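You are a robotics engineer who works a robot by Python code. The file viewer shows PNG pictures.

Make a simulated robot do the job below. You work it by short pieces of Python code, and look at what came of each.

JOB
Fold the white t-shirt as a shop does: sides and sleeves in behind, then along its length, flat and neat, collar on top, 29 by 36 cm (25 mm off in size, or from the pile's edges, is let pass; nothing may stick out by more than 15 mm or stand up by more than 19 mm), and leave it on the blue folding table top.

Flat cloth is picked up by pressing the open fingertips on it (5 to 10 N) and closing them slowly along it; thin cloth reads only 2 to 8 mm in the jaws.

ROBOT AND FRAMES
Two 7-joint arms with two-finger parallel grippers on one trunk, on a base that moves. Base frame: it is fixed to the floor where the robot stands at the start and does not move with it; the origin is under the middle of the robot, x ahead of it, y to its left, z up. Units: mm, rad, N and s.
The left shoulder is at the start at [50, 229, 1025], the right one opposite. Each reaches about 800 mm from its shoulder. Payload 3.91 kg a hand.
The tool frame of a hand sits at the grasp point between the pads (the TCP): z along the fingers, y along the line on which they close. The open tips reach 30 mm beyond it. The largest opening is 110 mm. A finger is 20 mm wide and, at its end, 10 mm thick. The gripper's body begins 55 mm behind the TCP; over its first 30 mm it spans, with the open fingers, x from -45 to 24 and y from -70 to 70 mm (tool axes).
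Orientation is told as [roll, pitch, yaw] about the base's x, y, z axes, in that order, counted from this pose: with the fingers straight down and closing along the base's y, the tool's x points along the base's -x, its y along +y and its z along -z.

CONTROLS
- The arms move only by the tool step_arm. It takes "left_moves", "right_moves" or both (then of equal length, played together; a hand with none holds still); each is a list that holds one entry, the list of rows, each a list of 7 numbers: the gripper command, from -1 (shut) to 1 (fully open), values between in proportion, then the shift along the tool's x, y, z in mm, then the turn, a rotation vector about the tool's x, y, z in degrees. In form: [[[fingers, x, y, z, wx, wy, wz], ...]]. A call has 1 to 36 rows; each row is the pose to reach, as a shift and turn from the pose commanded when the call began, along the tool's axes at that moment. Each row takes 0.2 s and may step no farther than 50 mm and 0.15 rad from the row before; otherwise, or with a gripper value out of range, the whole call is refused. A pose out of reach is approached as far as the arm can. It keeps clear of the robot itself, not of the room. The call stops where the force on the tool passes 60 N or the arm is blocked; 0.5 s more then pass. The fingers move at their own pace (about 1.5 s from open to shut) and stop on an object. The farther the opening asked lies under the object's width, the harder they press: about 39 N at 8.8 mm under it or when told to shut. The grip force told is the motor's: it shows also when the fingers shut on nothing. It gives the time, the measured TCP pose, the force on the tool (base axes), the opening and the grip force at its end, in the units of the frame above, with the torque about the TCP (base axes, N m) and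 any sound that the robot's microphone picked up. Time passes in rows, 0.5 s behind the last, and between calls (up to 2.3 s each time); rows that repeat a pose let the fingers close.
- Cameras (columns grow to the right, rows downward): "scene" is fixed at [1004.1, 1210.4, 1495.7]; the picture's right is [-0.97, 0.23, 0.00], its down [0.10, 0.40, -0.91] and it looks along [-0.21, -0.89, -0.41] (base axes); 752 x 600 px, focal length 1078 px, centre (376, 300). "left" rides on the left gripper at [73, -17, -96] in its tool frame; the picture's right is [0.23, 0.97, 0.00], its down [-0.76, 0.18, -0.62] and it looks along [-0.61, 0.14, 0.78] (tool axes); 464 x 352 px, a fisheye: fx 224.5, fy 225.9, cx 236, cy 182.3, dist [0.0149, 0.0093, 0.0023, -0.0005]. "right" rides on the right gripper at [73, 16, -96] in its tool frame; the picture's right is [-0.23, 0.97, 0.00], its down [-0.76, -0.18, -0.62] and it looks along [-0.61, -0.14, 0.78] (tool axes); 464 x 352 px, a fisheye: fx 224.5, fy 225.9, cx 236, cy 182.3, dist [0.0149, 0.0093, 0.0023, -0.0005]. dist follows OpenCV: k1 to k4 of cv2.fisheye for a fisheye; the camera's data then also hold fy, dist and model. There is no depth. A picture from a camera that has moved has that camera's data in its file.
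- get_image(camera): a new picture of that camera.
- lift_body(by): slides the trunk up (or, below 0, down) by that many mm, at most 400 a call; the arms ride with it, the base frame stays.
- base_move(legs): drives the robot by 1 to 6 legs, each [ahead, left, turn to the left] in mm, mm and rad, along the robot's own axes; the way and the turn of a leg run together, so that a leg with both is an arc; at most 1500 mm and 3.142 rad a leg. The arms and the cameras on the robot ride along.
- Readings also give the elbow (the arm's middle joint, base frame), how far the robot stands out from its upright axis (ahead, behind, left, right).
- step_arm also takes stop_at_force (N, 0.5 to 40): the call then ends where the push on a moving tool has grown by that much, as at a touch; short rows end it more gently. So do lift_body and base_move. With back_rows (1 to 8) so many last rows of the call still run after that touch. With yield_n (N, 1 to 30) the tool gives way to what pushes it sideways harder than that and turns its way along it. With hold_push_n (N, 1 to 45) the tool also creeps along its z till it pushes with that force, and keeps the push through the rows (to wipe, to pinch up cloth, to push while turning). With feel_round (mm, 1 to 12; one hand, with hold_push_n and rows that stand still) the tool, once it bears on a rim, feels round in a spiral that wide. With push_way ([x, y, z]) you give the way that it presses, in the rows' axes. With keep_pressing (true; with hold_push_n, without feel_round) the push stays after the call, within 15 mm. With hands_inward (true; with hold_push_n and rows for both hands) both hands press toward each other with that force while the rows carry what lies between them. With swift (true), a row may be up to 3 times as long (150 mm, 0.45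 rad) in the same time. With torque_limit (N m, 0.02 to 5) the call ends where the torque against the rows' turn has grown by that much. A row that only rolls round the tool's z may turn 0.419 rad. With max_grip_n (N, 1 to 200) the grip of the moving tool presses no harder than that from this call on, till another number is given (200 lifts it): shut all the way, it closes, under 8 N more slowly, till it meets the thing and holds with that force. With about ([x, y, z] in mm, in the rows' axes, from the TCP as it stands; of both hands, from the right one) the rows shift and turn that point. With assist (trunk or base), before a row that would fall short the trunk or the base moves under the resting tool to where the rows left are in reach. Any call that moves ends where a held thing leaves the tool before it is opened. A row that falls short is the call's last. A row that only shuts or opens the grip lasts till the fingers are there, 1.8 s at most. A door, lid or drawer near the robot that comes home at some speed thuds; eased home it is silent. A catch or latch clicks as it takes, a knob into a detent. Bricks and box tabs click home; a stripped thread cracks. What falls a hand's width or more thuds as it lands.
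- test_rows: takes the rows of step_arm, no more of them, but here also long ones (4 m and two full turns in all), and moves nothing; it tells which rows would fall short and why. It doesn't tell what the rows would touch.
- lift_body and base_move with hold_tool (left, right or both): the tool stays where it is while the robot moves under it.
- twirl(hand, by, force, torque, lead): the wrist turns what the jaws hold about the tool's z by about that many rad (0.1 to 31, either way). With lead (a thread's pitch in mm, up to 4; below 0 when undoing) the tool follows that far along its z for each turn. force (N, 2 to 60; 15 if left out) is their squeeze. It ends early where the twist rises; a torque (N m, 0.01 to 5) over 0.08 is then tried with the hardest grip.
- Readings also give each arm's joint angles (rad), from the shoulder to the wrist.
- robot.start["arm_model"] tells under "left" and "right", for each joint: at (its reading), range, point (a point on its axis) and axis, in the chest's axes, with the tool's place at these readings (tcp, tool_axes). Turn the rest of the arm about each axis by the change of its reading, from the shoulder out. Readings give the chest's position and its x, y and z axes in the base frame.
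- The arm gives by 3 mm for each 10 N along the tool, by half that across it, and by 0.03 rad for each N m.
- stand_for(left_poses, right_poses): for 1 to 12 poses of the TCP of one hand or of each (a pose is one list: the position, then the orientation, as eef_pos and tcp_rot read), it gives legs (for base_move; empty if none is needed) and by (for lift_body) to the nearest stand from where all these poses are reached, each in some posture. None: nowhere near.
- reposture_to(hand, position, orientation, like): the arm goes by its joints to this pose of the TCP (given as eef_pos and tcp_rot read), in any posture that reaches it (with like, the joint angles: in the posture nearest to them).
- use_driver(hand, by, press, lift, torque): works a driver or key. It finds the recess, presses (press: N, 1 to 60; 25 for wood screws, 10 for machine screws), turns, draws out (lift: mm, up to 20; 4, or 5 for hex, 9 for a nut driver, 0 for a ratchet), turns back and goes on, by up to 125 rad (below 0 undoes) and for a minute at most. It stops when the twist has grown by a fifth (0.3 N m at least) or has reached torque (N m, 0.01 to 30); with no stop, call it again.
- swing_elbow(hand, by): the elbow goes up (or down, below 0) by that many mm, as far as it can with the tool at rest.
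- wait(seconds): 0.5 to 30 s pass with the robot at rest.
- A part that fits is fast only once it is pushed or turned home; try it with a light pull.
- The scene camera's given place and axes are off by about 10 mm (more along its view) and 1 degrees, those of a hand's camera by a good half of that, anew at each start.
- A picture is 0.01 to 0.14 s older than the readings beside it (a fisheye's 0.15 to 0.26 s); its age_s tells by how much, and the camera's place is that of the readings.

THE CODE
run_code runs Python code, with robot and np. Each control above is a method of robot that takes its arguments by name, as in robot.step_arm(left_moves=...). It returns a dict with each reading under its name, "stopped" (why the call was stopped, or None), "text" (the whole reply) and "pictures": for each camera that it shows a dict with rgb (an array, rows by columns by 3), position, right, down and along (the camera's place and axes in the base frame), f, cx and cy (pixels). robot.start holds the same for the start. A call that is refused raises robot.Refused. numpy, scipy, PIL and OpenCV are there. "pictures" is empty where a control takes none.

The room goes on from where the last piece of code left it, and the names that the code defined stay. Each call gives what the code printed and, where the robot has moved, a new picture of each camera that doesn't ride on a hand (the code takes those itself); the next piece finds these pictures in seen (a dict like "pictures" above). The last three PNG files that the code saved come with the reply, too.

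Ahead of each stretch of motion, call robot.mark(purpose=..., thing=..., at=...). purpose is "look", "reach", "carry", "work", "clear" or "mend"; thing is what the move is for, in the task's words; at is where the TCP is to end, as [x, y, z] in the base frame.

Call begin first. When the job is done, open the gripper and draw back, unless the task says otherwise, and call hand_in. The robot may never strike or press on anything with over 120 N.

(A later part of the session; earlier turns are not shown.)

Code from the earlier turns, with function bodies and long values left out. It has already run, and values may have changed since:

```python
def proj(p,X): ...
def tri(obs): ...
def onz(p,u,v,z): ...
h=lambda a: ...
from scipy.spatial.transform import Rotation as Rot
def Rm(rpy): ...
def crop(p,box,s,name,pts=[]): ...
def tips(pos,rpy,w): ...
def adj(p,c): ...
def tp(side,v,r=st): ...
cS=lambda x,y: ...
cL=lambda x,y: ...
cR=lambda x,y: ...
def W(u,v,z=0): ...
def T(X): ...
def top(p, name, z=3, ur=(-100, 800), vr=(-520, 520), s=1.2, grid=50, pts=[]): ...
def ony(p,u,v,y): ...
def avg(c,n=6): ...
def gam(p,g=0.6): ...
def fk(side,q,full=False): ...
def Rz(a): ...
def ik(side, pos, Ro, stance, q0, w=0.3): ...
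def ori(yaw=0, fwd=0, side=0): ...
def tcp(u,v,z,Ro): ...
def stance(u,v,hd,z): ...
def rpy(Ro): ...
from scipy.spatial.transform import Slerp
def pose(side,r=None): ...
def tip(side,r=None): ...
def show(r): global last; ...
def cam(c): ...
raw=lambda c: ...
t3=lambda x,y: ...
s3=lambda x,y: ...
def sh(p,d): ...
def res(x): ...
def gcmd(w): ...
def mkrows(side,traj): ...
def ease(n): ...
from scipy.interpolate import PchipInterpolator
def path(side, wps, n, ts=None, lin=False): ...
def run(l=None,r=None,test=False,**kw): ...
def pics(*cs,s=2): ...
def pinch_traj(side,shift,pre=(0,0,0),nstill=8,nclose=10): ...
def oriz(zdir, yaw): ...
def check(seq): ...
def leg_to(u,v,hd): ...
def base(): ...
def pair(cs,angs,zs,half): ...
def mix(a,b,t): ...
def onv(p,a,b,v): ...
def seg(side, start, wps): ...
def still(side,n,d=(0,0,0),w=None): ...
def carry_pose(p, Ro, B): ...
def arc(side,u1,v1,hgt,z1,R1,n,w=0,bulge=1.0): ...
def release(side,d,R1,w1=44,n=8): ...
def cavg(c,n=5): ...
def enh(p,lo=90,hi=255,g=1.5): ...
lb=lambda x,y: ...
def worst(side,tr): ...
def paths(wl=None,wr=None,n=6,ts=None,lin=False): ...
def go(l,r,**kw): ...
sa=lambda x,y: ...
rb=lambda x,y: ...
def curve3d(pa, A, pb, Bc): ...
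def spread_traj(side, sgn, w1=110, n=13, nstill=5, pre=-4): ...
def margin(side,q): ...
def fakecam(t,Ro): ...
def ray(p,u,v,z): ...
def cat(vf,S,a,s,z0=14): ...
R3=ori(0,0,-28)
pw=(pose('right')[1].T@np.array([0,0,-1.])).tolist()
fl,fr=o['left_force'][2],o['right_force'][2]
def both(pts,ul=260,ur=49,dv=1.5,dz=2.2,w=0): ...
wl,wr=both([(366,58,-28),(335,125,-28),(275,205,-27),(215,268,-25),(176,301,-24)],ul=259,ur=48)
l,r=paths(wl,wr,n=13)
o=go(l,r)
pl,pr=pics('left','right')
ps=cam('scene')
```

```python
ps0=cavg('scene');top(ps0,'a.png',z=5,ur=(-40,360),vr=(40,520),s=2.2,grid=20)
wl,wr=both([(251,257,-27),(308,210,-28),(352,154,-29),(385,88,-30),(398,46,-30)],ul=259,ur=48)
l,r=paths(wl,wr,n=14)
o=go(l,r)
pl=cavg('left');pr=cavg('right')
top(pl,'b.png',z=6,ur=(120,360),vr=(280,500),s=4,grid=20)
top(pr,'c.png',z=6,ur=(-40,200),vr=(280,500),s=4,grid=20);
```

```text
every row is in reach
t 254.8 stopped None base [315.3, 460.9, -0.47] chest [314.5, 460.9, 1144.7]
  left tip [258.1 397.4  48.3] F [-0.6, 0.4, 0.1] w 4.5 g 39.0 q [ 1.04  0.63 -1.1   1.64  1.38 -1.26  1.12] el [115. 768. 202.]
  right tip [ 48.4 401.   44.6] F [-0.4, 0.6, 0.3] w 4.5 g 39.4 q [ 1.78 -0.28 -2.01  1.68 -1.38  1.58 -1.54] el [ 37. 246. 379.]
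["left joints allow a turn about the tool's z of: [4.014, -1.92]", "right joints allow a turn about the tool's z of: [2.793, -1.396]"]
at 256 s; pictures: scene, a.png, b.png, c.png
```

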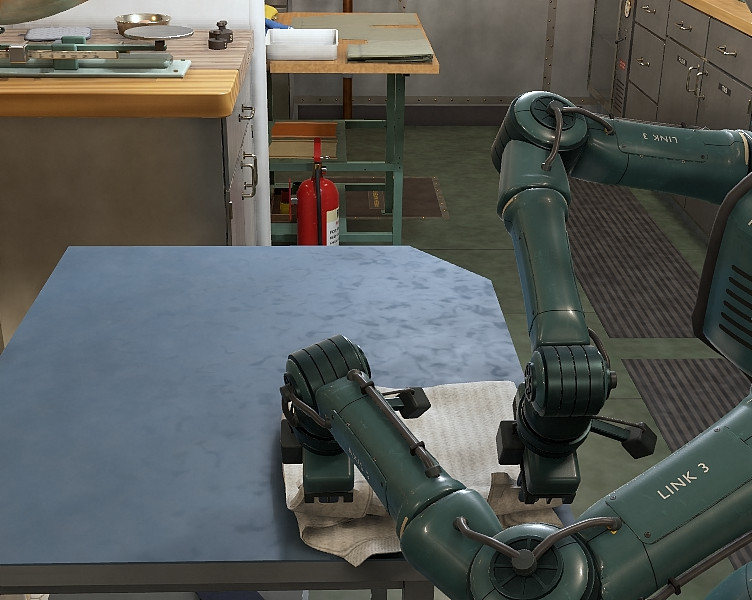

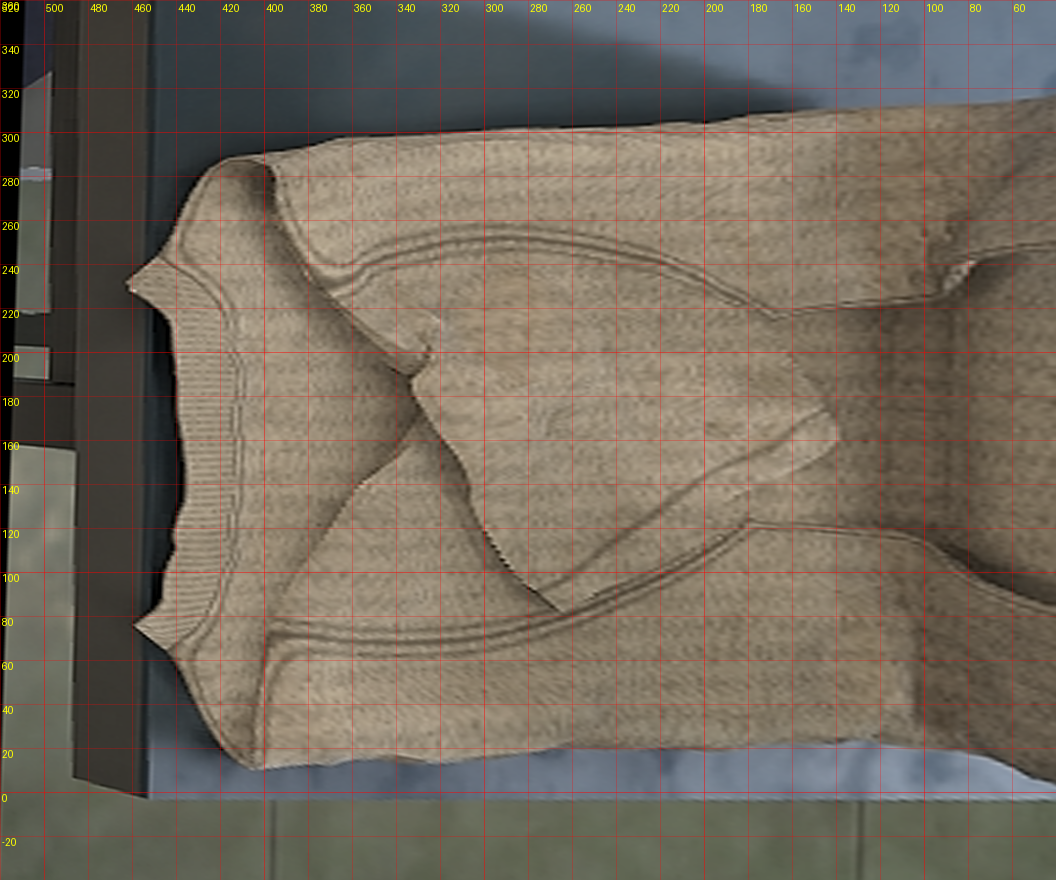

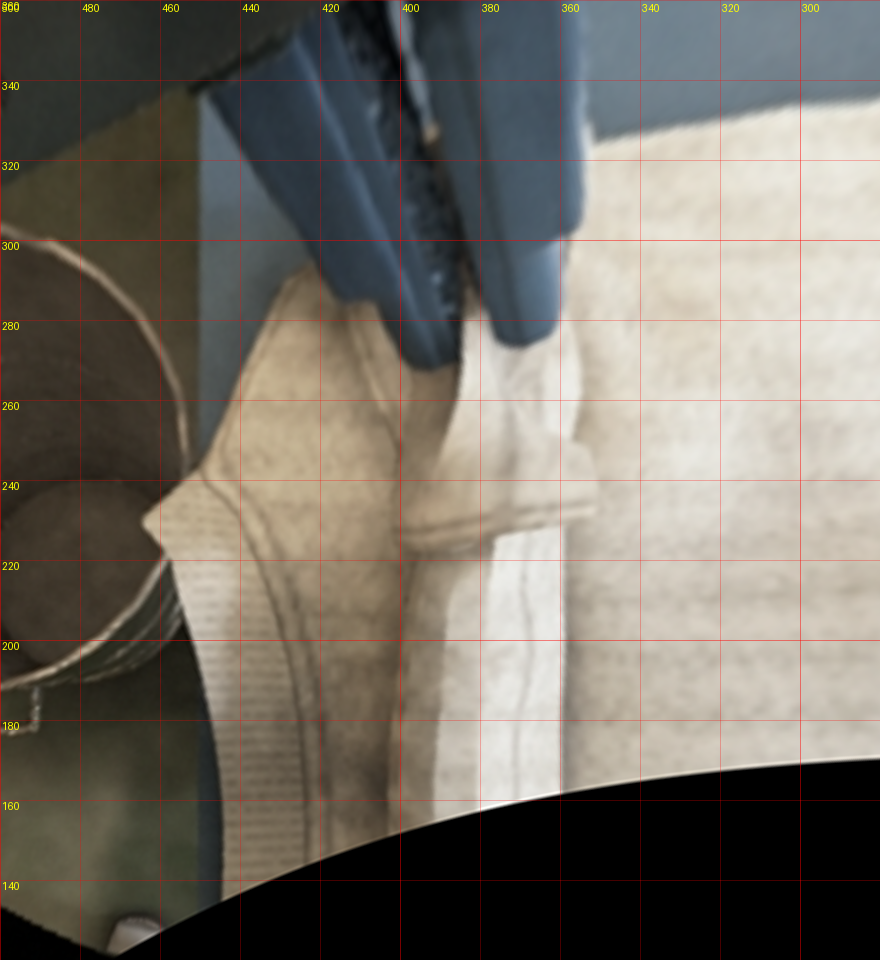

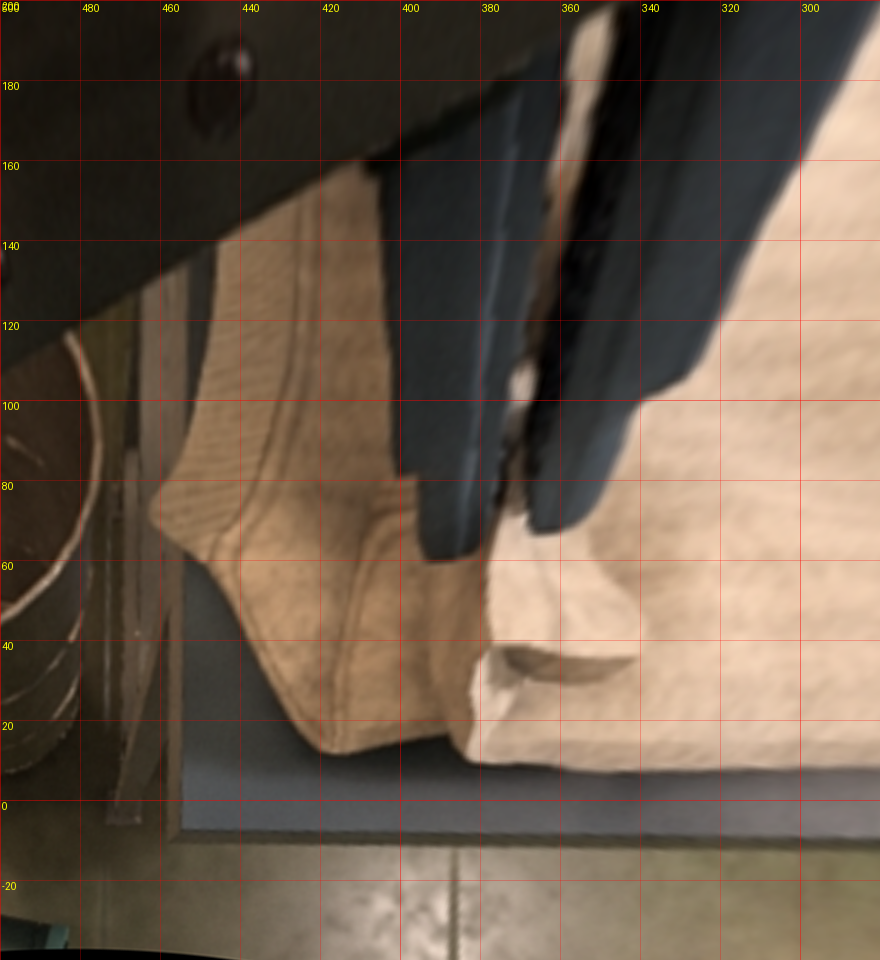

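```python
wl,wr=both([(404,34,-30),(406,23,-30)],ul=258,ur=48)
l,r=paths(wl,wr,n=4)
l2=[(l[-1][0],l[-1][1],w) for w in (16,26,32)];r2=[(r[-1][0],r[-1][1],w) for w in (16,26,32)]
def ext(tr,wps,n):
    # continue a trajectory smoothly through waypoints
    P_=[tr[-1][0]]+[np.array(w[0],float) for w in wps];Rs=[tr[-1][1]]+[w[1] for w in wps];ws=[tr[-1][2]]+[w[2] for w in wps]
    d=np.r_[0,np.cumsum([np.linalg.norm(P_[i+1]-P_[i])+150*Rot.from_matrix(Rs[i].T@Rs[i+1]).magnitude()+1e-3 for i in range(len(wps))])];ts=d/d[-1]
    f=PchipInterpolator(ts,np.array(P_));sl=Slerp(ts,Rot.from_matrix(np.array(Rs)))
    return tr+[(f(s),sl(s).as_matrix(),float(np.interp(s,ts,ws))) for s in np.clip(ease(n),0,1)]
wl,wr=both([(424,56,-26),(412,80,-10),(385,78,0)],ul=258,ur=48,w=32)
wl[-1]=(wl[-1][0],wl[-1][1],14);wr[-1]=(wr[-1][0],wr[-1][1],14)
l=ext(l+l2,wl,8);r=ext(r+r2,wr,8)
print(worst('left',l),worst('right',r))
o=go(l,r)
pl,pr=pics('left','right')
ps=cavg('scene');crop(ps,(270,360,600,600),4,'c.png')
```

```text
0.7853361969665845 0.7853361969665845
every row is in reach
t 259.5 stopped None base [315.3, 460.9, -0.47] chest [314.7, 461.1, 1145.3]
  left tip [258.1 384.6  81.6] F [-0.2, 0.4, 0.0] w 14.0 g 0.1 q [ 1.34  0.32 -1.3   1.39  1.32 -1.72  1.28] el [154. 664. 262.]
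  right tip [ 47.5 387.1  75.2] F [-0.4, 0.8, 0.0] w 14.3 g 0.2 q [ 1.72  0.22 -1.8   2.02 -1.53  1.33 -1.61] el [ 15.  97. 366.]
["left joints allow a turn about the tool's z of: [4.189, -1.745]", "right joints allow a turn about the tool's z of: [5.411, -1.396]"]
at 259 s; pictures: scene, left.png, right.png, c.png
```

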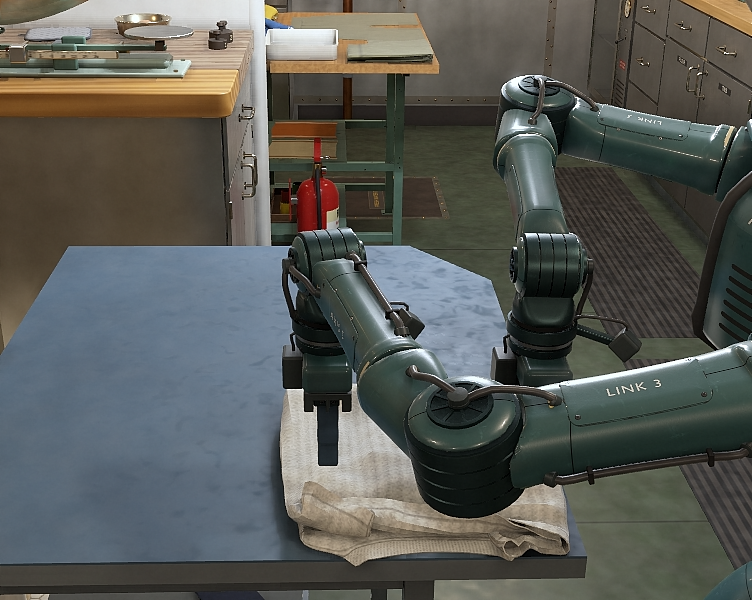

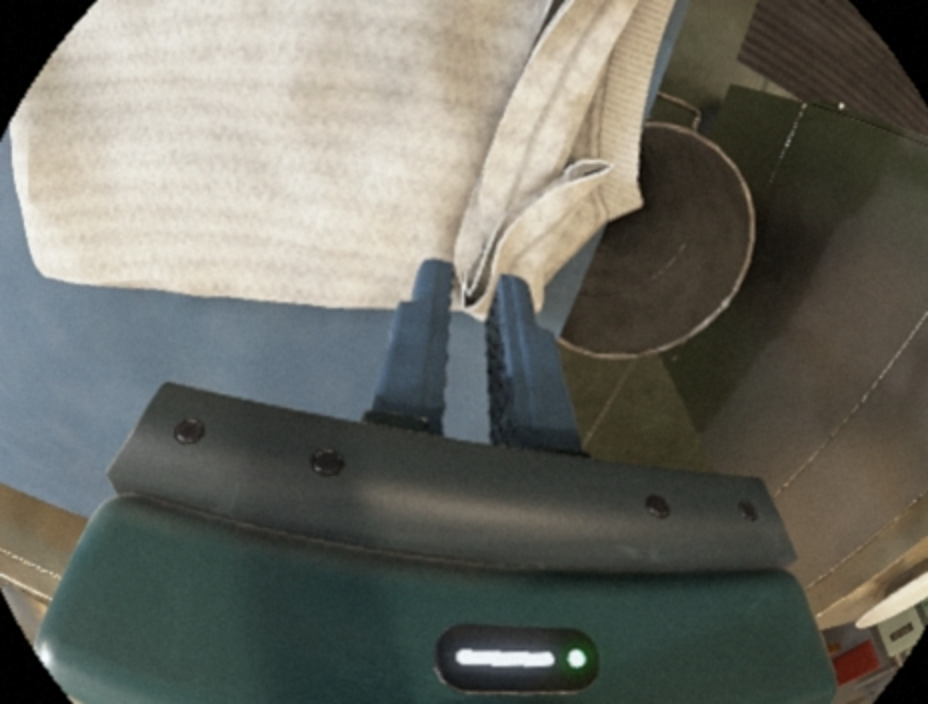

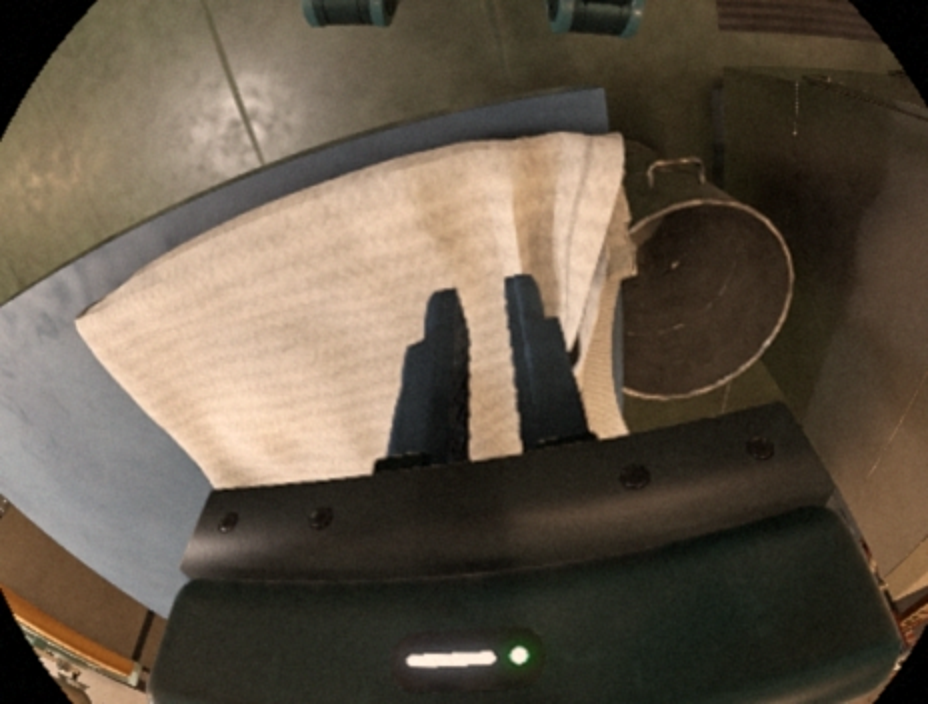

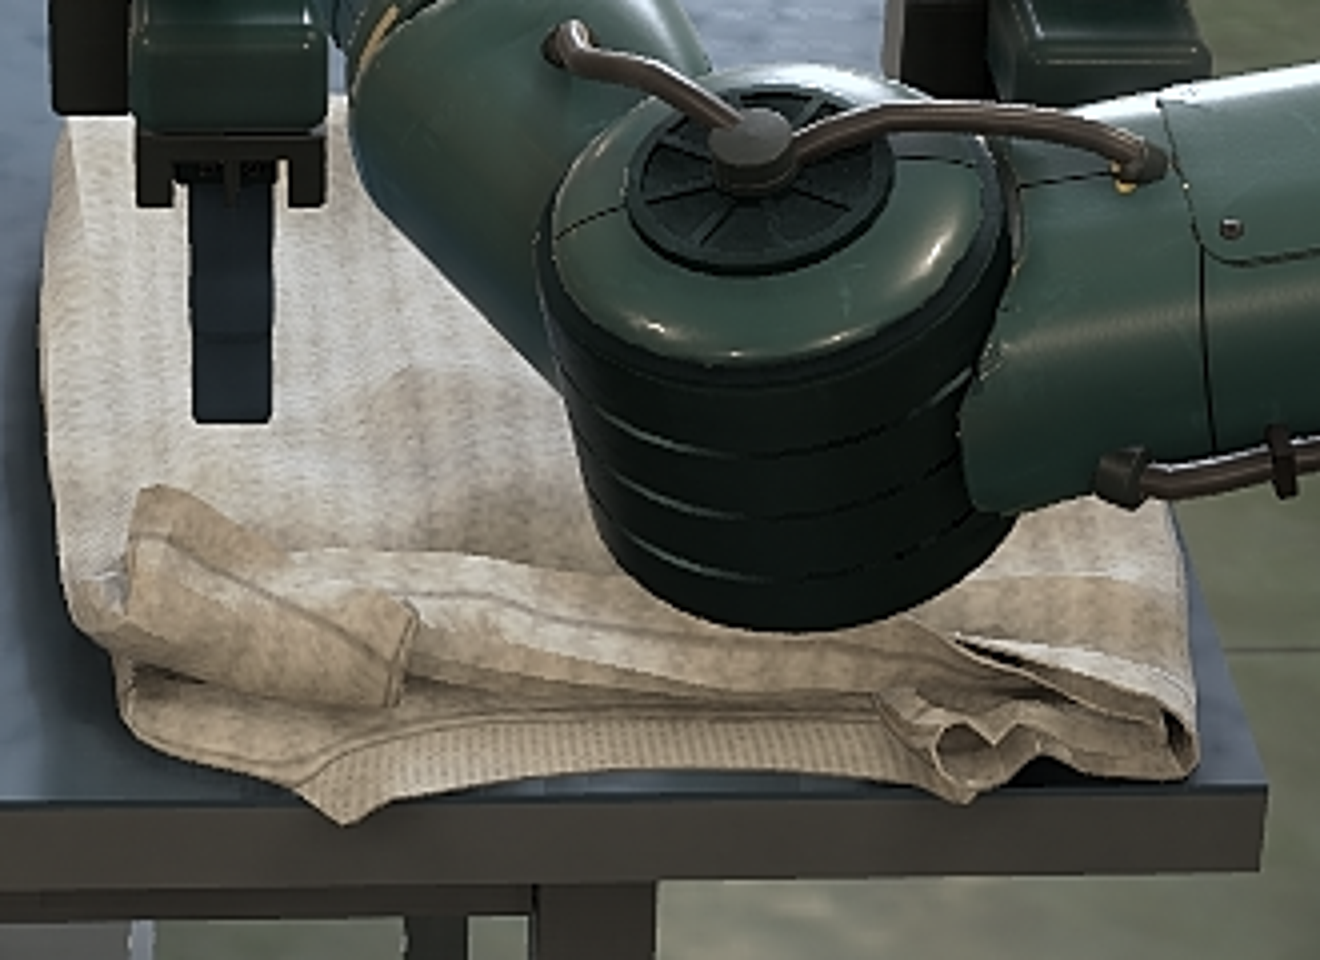

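```python
pl=cavg('left');pr=cavg('right')
top(pl,'a.png',z=20,ur=(60,340),vr=(260,500),s=3.6,grid=20)
top(pr,'b.png',z=15,ur=(-20,260),vr=(260,500),s=3.6,grid=20)
top(pl,'c.png',z=20,ur=(40,360),vr=(60,500),s=2.4,grid=20)
for n,p in (('l',pl),('r',pr),('s',ps)): print(n,T(np.array(p['position'])).round())
```

```text
l [186. 369. 211.]
r [-31. 402. 203.]
s [ 249. 1337.  685.]
at 259 s; pictures: a.png, b.png, c.png
```

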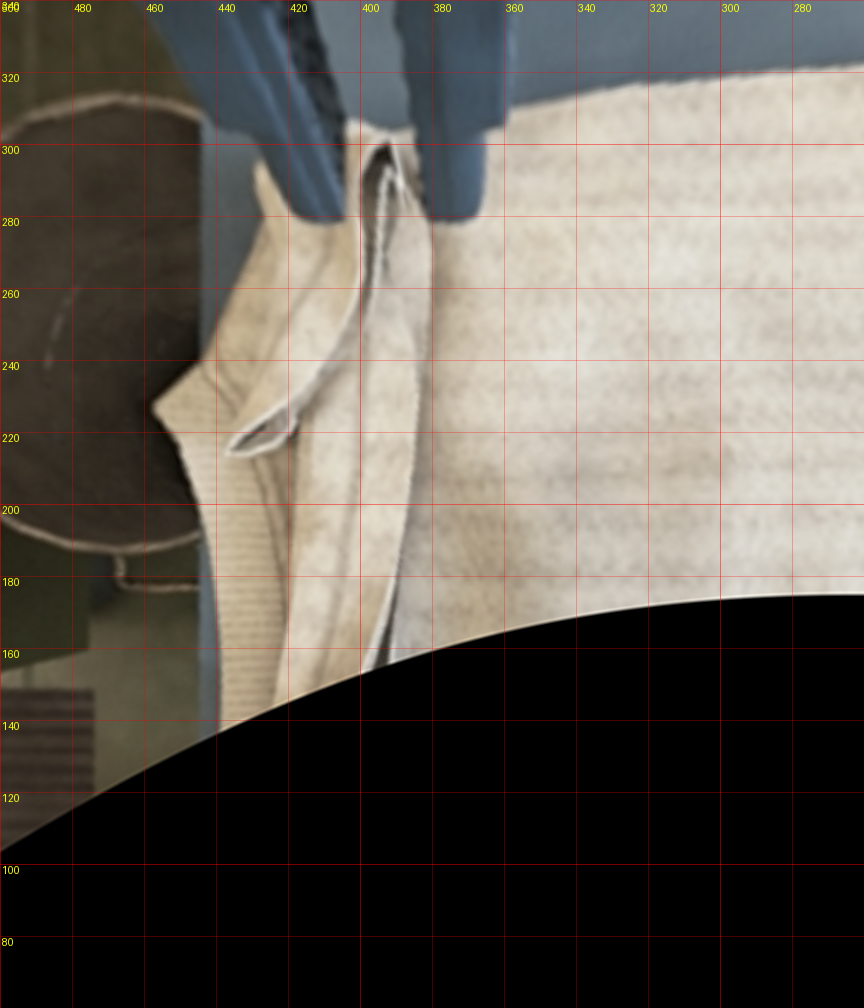

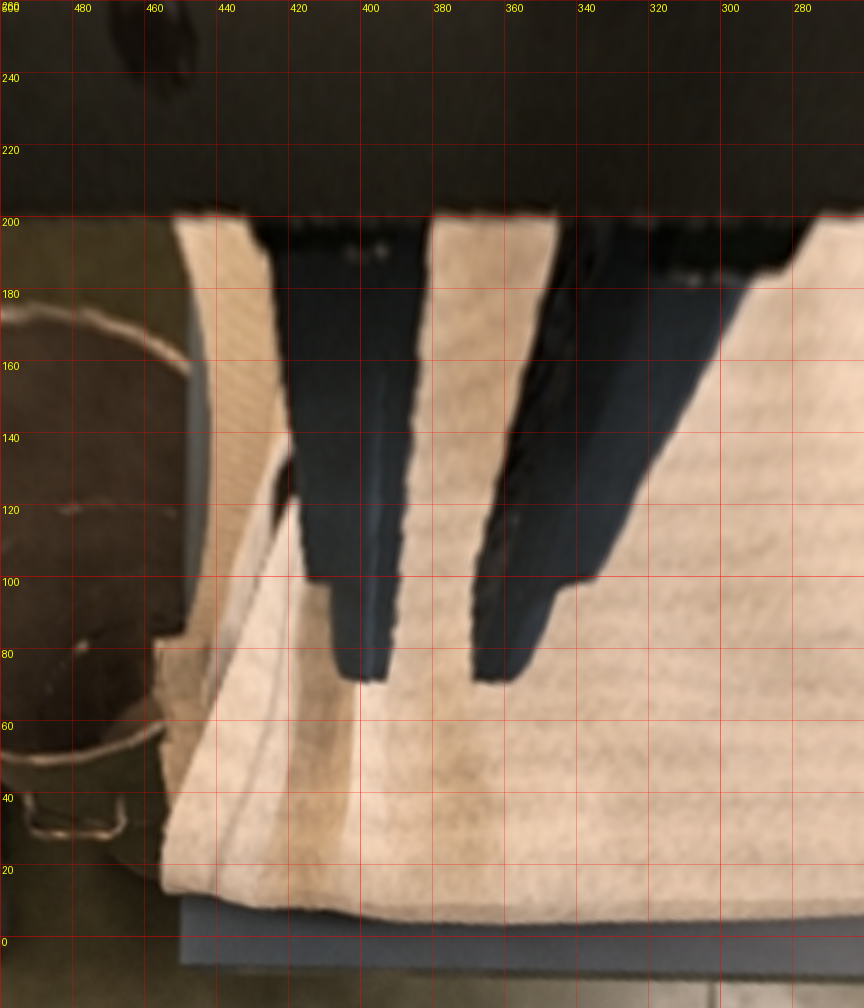

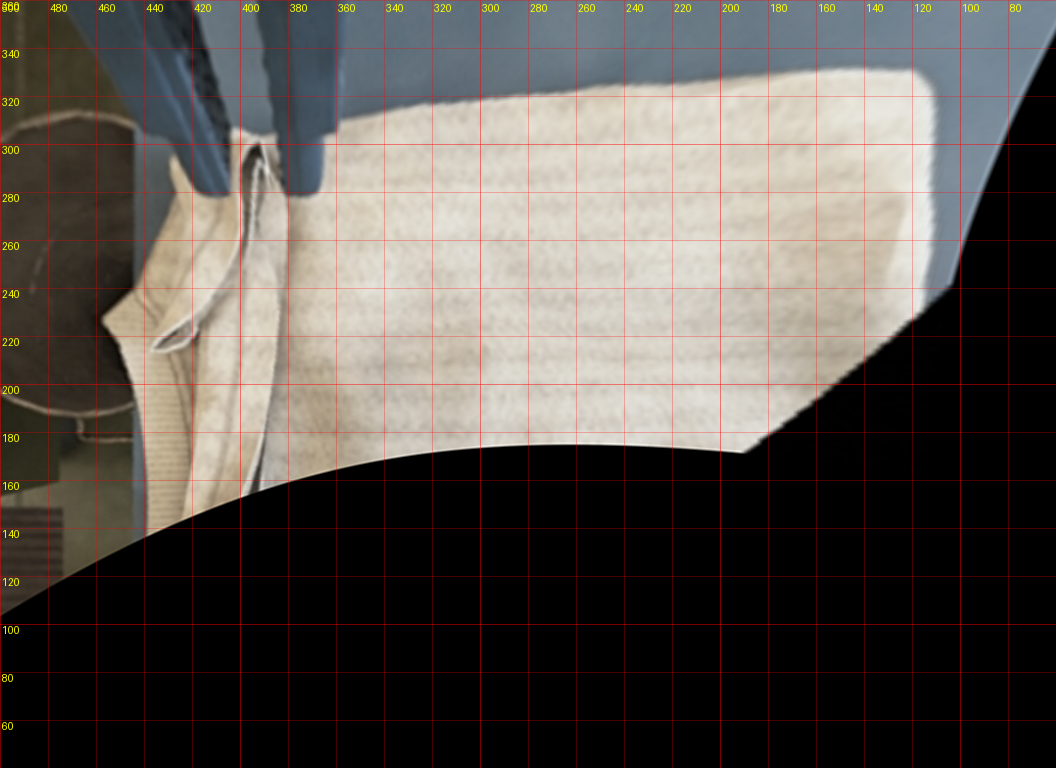

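```python
top(ps,'a.png',z=18,ur=(200,360),vr=(80,500),s=3.4,grid=20)
top(pr,'b.png',z=15,ur=(-30,130),vr=(80,500),s=3.4,grid=20)
top(pl,'c.png',z=20,ur=(200,360),vr=(80,500),s=3.4,grid=20);
```

```text
at 259 s; pictures: a.png, b.png, c.png
```

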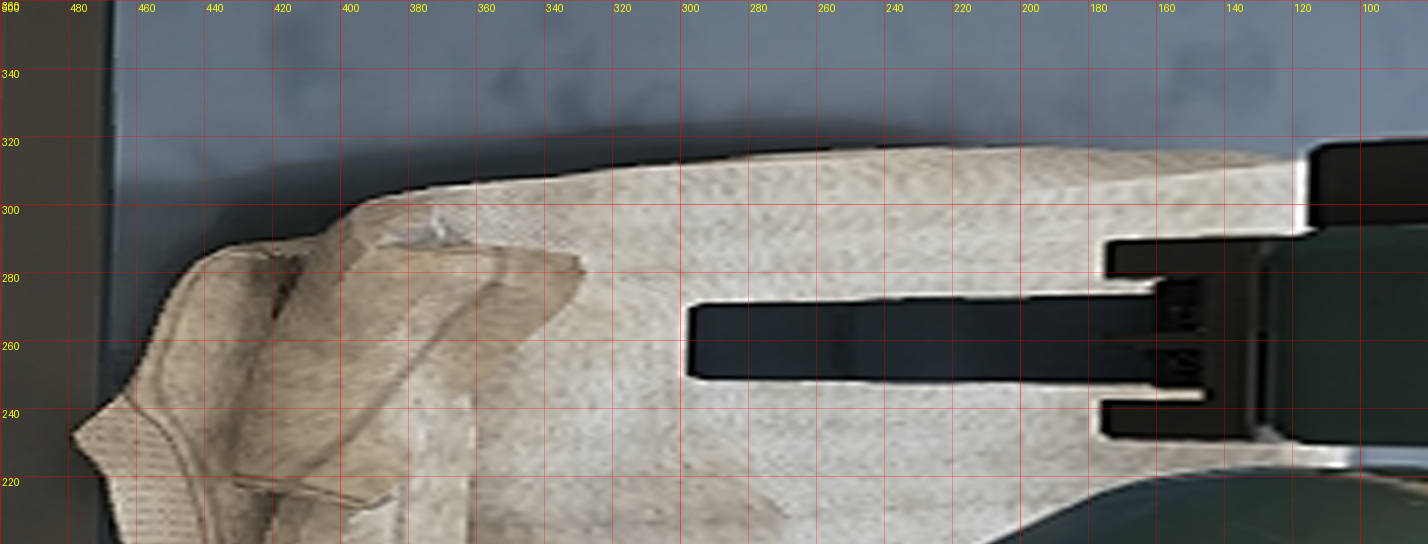

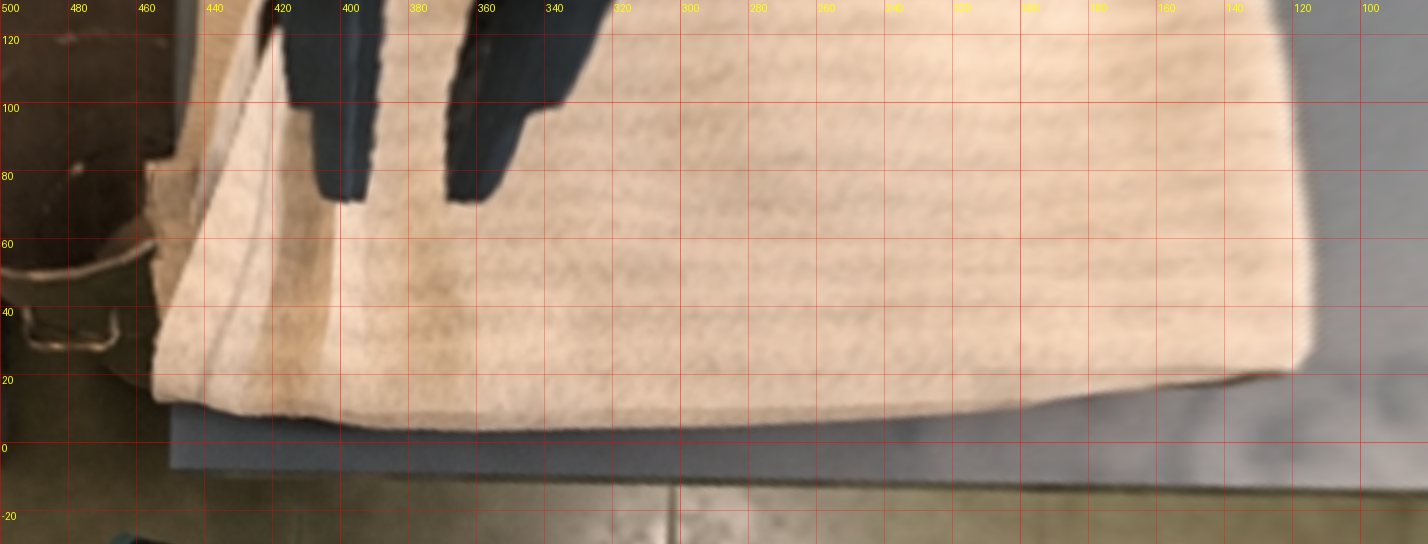

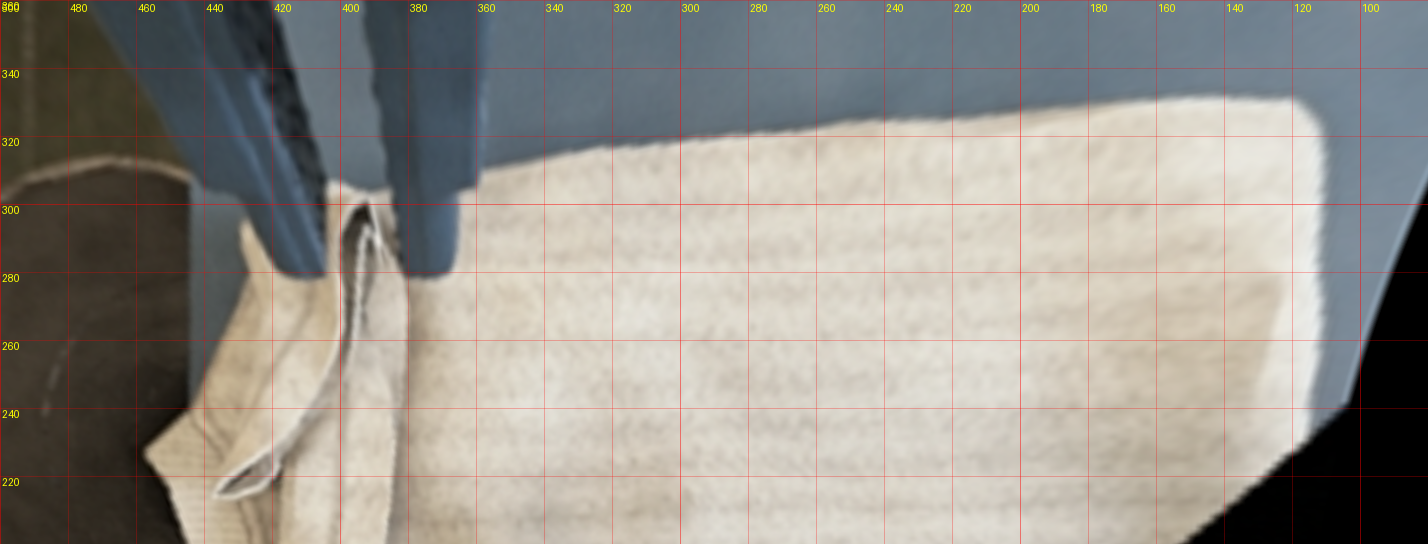

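```python
robot.mark(purpose='work',thing='smooth out the hem of the t-shirt',at=tcp(76,408,12,ori(0,0,3)).tolist())
R4=ori(0,0,3)
l,r=paths([((253,362,58),R4,0),((251,359,21),R4,0)],[((70,368,55),R4,0),((74,362,18),R4,0)],n=7)
o=go(l,r)
l=spread_traj('left',1,w1=98,n=12);r=spread_traj('right',1,w1=95,n=12)
o=run(l,r,hold_push_n=5)
pl,pr=pics('left','right')
ps=cavg('scene');crop(ps,(270,360,600,600),4,'c.png')
```

```text
every row is in reach
t 261.4 stopped None base [315.3, 460.9, -0.47] chest [314.6, 461.0, 1145.3]
  left tip [250.7 357.7  21.3] F [0.0, 0.0, 0.3] w 0.0 g 30.5 q [ 1.26  0.2  -1.37  1.25  1.23 -1.65  1.27] el [145. 629. 237.]
  right tip [ 74.5 361.   17.9] F [-0.4, 0.7, 0.3] w 0.0 g 30.5 q [ 1.6   0.3  -1.89  1.95 -1.66  1.22 -1.75] el [  5.  71. 328.]
["left joints allow a turn about the tool's z of: [4.189, -1.745]", "right joints allow a turn about the tool's z of: [4.712, -1.222]"]
t 265.5 stopped None base [315.3, 460.8, -0.47] chest [314.2, 461.2, 1145.3]
  left tip [251.1 405.8  14.8] F [-0.4, -1.1, 4.2] w 98.0 g 0.5 q [ 1.23  0.35 -1.35  1.41  1.22 -1.65  1.27] el [144. 677. 229.]
  right tip [ 74.2 407.7   9.9] F [-0.8, -1.2, 4.4] w 95.2 g 0.5 q [ 1.56  0.15 -1.88  1.86 -1.66  1.24 -1.68] el [ 24. 115. 317.]
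["left joints allow a turn about the tool's z of: [4.189, -1.92]", "right joints allow a turn about the tool's z of: [4.712, -1.222]"]
at 266 s; pictures: scene, left.png, right.png, c.png
```

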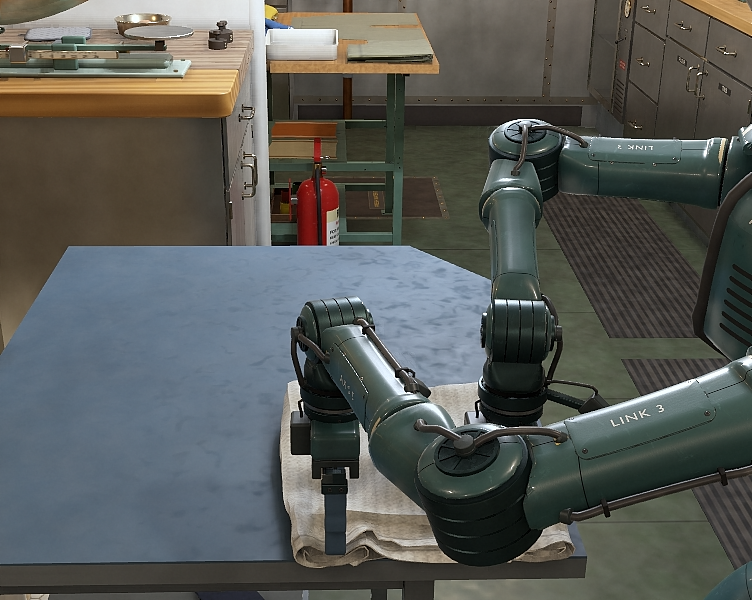

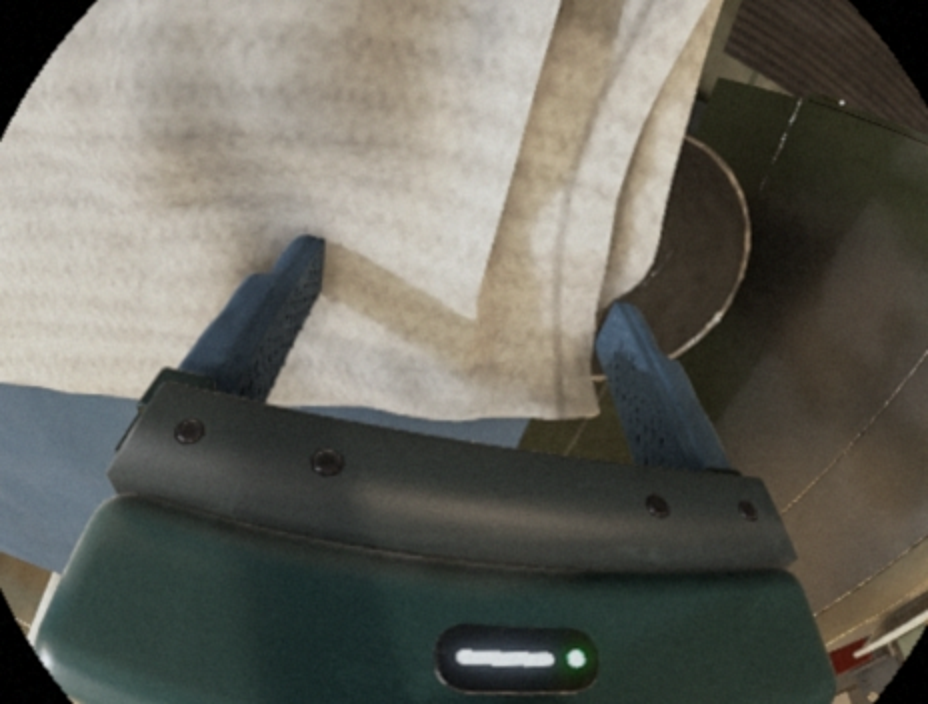

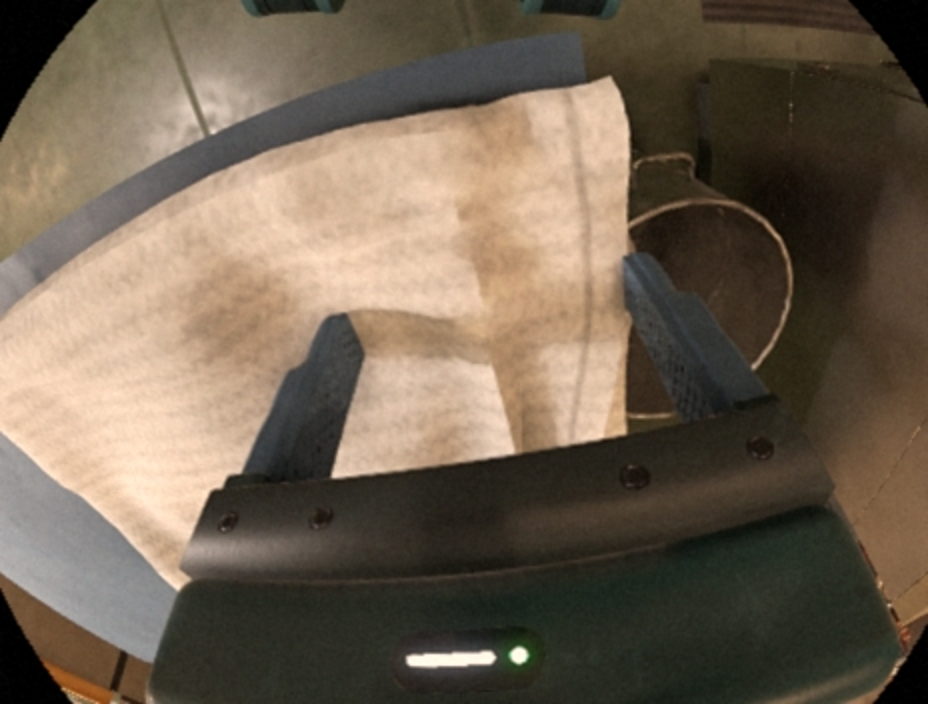

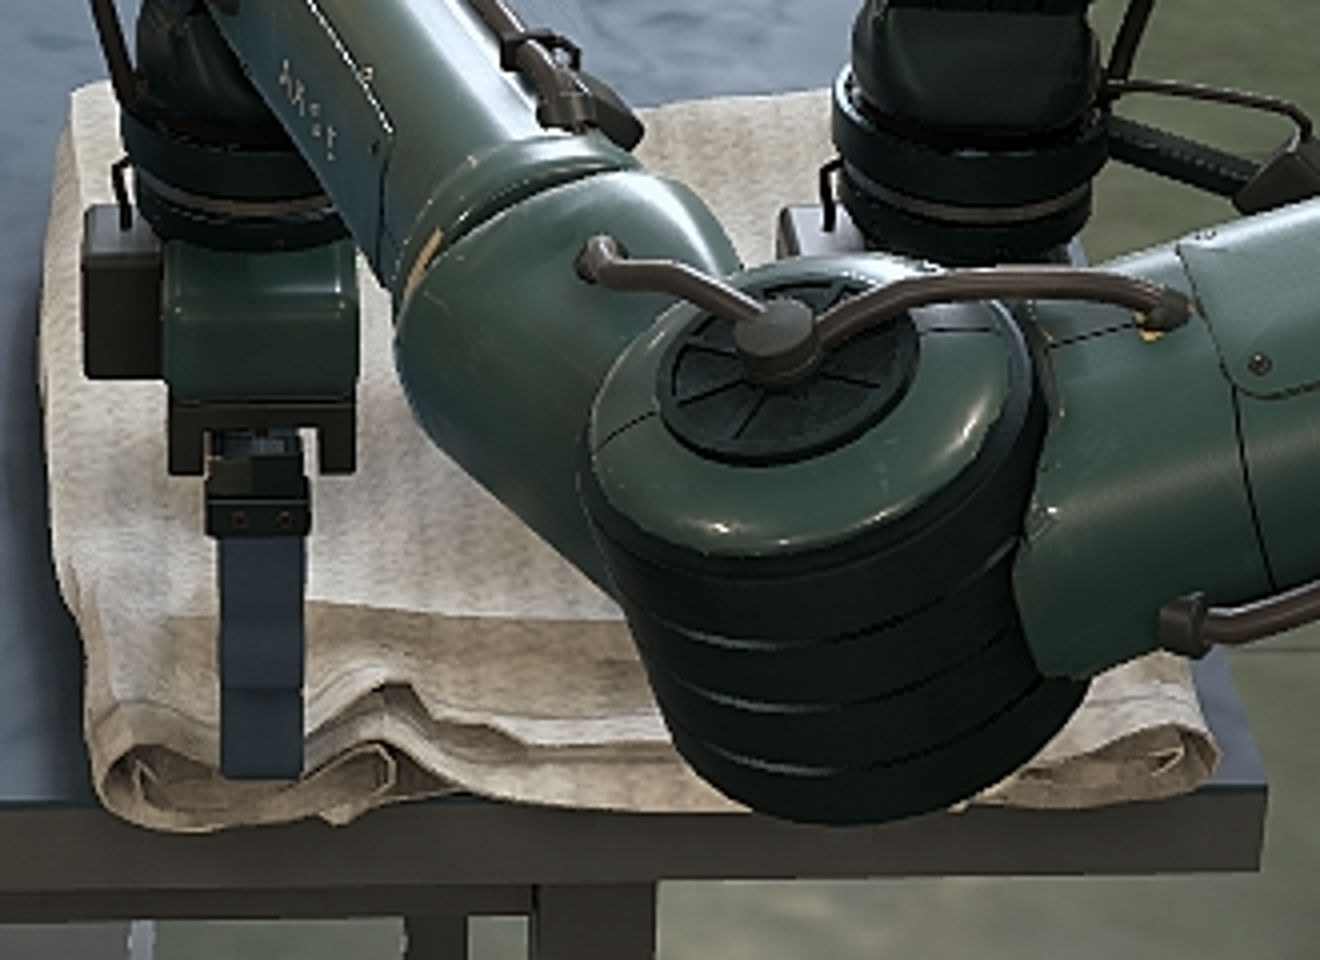

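```python
pl=cavg('left');pr=cavg('right')
top(pl,'a.png',z=14,ur=(100,340),vr=(300,520),s=3.6,grid=20)
top(pr,'b.png',z=14,ur=(-20,220),vr=(300,520),s=3.6,grid=20)
for n,p in (('l',pl),('r',pr),('s',ps)): print(n,T(np.array(p['position'])).round())
```

```text
l [179. 384. 143.]
r [ -4. 417. 139.]
s [ 249. 1337.  685.]
at 266 s; pictures: a.png, b.png
```

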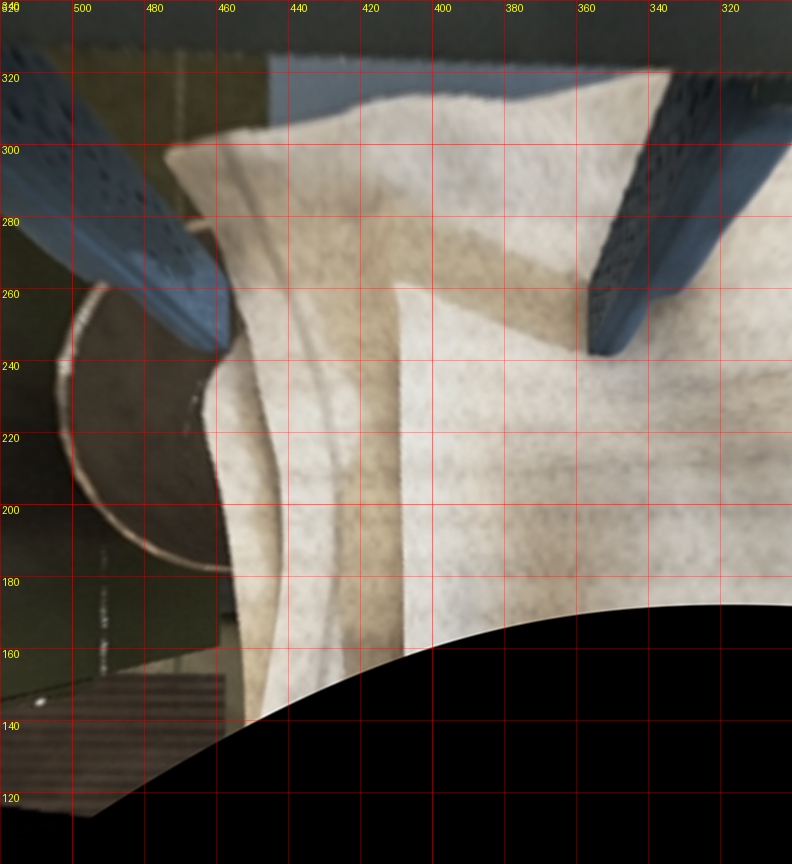

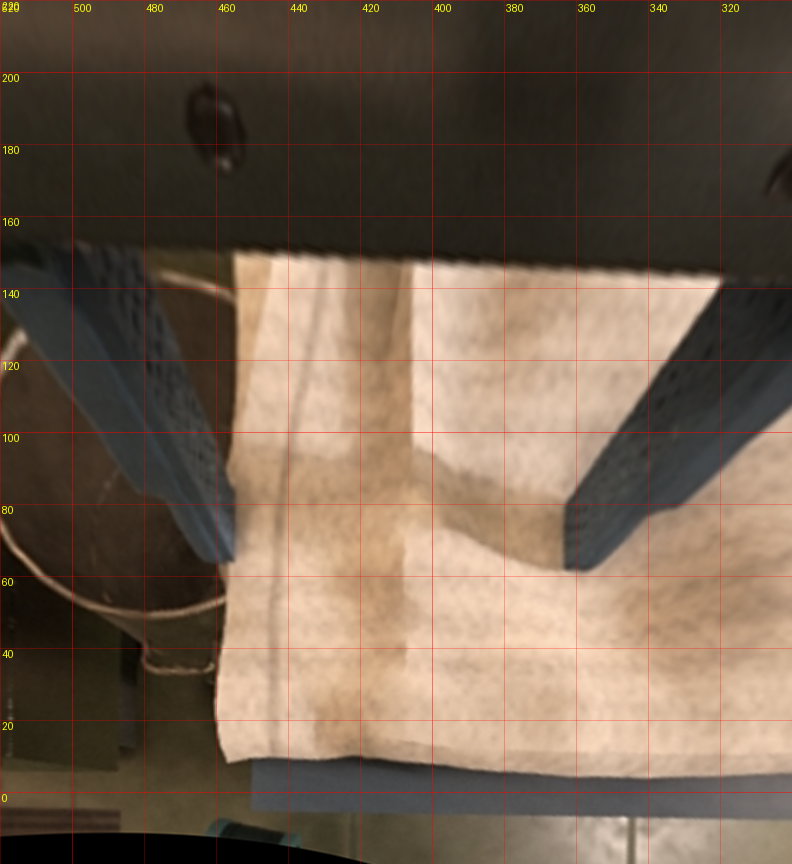

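```python
lim=np.array(robot.start['arm_model']['left']['range']);limr=np.array(robot.start['arm_model']['right']['range']);print(limr.round(2).tolist())
ql0=np.array([0.99,0.62,-1.12,1.59,1.41,-1.11,1.03]);qr0=np.array([1.5,-0.1,-1.94,1.7,-1.64,1.84,-1.5])
res=[]
for t in (-55,-65):
  Rg=ori(0,0,t)
  for bu,bv,hd,czz in [(-255,620,-15,1145),(-255,660,-15,1145),(-255,700,-15,1145),(-255,660,-25,1145),(-255,700,-25,1145),(-255,740,-25,1145),(-255,700,-35,1145),(-255,660,-15,1060),(-255,700,-25,1060),(-255,660,-5,1100),(-255,700,-25,1220)]:
    B=stance(bu,bv,hd,czz)
    ql,e1,el=ik('left',tcp(245,440,-10,Rg),Rg,B,ql0);qr,e2,er=ik('right',tcp(58,440,-10,Rg),Rg,B,qr0)
    print(t,(bu,bv,hd,czz),ql.round(2),round(e1,1),T(el).round(),'|',qr.round(2),round(e2,1),T(er).round())
```

```text
[[-1.15, 2.97], [-0.4, 2.57], [-2.57, 2.57], [0.03, 2.51], [-2.86, 2.86], [-2.01, 2.01], [-3.0, 3.0]]
-55 (-255, 620, -15, 1145) [ 0.8   0.41 -1.06  1.41  1.46 -0.77  0.81] 0.0 [ 89. 877. 129.] | [ 1.47 -0.15 -2.17  1.61 -1.71  1.96 -1.56] 0.0 [ 41. 370. 282.]
-55 (-255, 660, -15, 1145) [ 0.84  0.3  -1.09  1.3   1.43 -0.75  0.84] 0.0 [ 94. 880. 130.] | [ 1.5  -0.05 -2.21  1.71 -1.75  1.92 -1.57] 0.0 [ 39. 377. 291.]
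-55 (-255, 700, -15, 1145) [ 0.93  0.2  -1.21  1.18  1.49 -0.68  0.85] 0.0 [106. 885. 148.] | [ 1.54  0.05 -2.25  1.78 -1.8   1.88 -1.59] 0.0 [ 33. 385. 301.]
-55 (-255, 660, -25, 1145) [ 0.76  0.55 -1.04  1.51  1.37 -0.68  0.99] 0.0 [127. 896. 134.] | [ 1.5  -0.22 -2.2   1.57 -1.8   1.91 -1.71] 0.0 [ -2. 383. 291.]
-55 (-255, 700, -25, 1145) [ 0.81  0.43 -1.07  1.4   1.33 -0.68  1.01] 0.0 [130. 898. 132.] | [ 1.53 -0.12 -2.24  1.64 -1.84  1.86 -1.73] 0.0 [ -7. 392. 300.]
-55 (-255, 740, -25, 1145) [ 0.85  0.31 -1.08  1.27  1.32 -0.67  1.01] 0.0 [131. 898. 135.] | [ 1.56 -0.03 -2.27  1.69 -1.89  1.82 -1.76] 0.0 [-16. 402. 310.]
-55 (-255, 700, -35, 1145) [ 0.7   0.67 -1.    1.59  1.26 -0.61  1.16] 0.0 [162. 908. 139.] | [ 1.52 -0.3  -2.24  1.5  -1.88  1.83 -1.87] 0.0 [-46. 405. 298.]
-55 (-255, 660, -15, 1060) [ 0.96  0.35 -1.07  1.46  1.39 -0.86  1.05] 0.0 [117. 889.  78.] | [ 1.73 -0.02 -2.12  1.86 -1.57  1.96 -1.58] 0.0 [ 37. 368. 279.]
-55 (-255, 700, -25, 1060) [ 0.92  0.48 -1.03  1.55  1.29 -0.82  1.21] 0.0 [151. 903.  77.] | [ 1.72 -0.06 -2.1   1.79 -1.72  1.96 -1.76] 0.0 [-13. 375. 274.]
-55 (-255, 660, -5, 1100) [ 1.04  0.11 -1.26  1.17  1.6  -0.77  0.8 ] 0.0 [ 86. 875. 128.] | [ 1.61  0.16 -2.17  1.93 -1.62  1.96 -1.42] 0.0 [ 80. 369. 280.]
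-55 (-255, 700, -25, 1220) [ 0.72  0.34 -1.07  1.18  1.46 -0.59  0.73] 0.0 [109. 880. 183.] | [ 1.36 -0.19 -2.35  1.44 -1.93  1.77 -1.75] 0.0 [-12. 412. 322.]
-65 (-255, 620, -15, 1145) [ 0.66  0.39 -0.92  1.37  1.63 -0.72  0.53] 0.0 [ 63. 878. 102.] | [ 1.49 -0.32 -2.34  1.48 -1.58  1.96 -1.56] 0.0 [ 41. 420. 287.]
-65 (-255, 660, -15, 1145) [ 0.73  0.29 -0.99  1.27  1.62 -0.68  0.55] 0.0 [ 73. 885. 107.] | [ 1.5  -0.2  -2.34  1.58 -1.66  1.96 -1.56] 0.0 [ 42. 421. 289.]
-65 (-255, 700, -15, 1145) [ 0.77  0.18 -1.01  1.15  1.6  -0.66  0.55] 0.0 [ 77. 887. 112.] | [ 1.5  -0.07 -2.34  1.67 -1.75  1.96 -1.57] 0.0 [ 39. 422. 290.]
-65 (-255, 660, -25, 1145) [ 0.62  0.52 -0.91  1.47  1.58 -0.59  0.67] 0.0 [102. 903. 108.] | [ 1.48 -0.35 -2.33  1.45 -1.74  1.96 -1.7 ] 1.9 [  1. 421. 285.]
-65 (-255, 700, -25, 1145) [ 0.68  0.42 -0.95  1.37  1.53 -0.58  0.71] 0.0 [108. 906. 107.] | [ 1.48 -0.24 -2.33  1.53 -1.82  1.96 -1.72] 0.0 [ -2. 425. 285.]
-65 (-255, 740, -25, 1145) [ 0.74  0.3  -0.97  1.25  1.51 -0.57  0.71] 0.0 [110. 907. 110.] | [ 1.51 -0.14 -2.35  1.59 -1.88  1.92 -1.73] 0.0 [ -7. 435. 293.]
-65 (-255, 700, -35, 1145) [ 0.58  0.67 -0.91  1.56  1.5  -0.46  0.84] 0.0 [143. 920. 120.] | [ 1.44 -0.35 -2.28  1.41 -1.96  1.96 -1.88] 6.4 [-45. 421. 274.]
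-65 (-255, 660, -15, 1060) [ 0.85  0.36 -1.    1.46  1.52 -0.73  0.85] 0.0 [ 98. 900.  53.] | [ 1.77 -0.18 -2.27  1.76 -1.47  1.96 -1.56] 0.0 [ 41. 418. 286.]
-65 (-255, 700, -25, 1060) [ 0.81  0.5  -0.97  1.56  1.41 -0.65  1.02] 0.0 [135. 918.  55.] | [ 1.76 -0.23 -2.25  1.71 -1.63  1.96 -1.72] 0.0 [ -3. 423. 283.]
-65 (-255, 660, -5, 1100) [ 0.88  0.1  -1.07  1.16  1.65 -0.76  0.57] 0.0 [ 59. 876.  89.] | [ 1.63 -0.01 -2.31  1.83 -1.51  1.96 -1.4 ] 0.0 [ 85. 419. 286.]
-65 (-255, 700, -25, 1220) [ 0.6   0.31 -0.91  1.12  1.74 -0.56  0.32] 0.0 [ 84. 881. 160.] | [ 1.28 -0.29 -2.43  1.29 -1.93  1.88 -1.76] 0.0 [-13. 445. 301.]
at 266 s; pictures: none, as the robot has not moved
```

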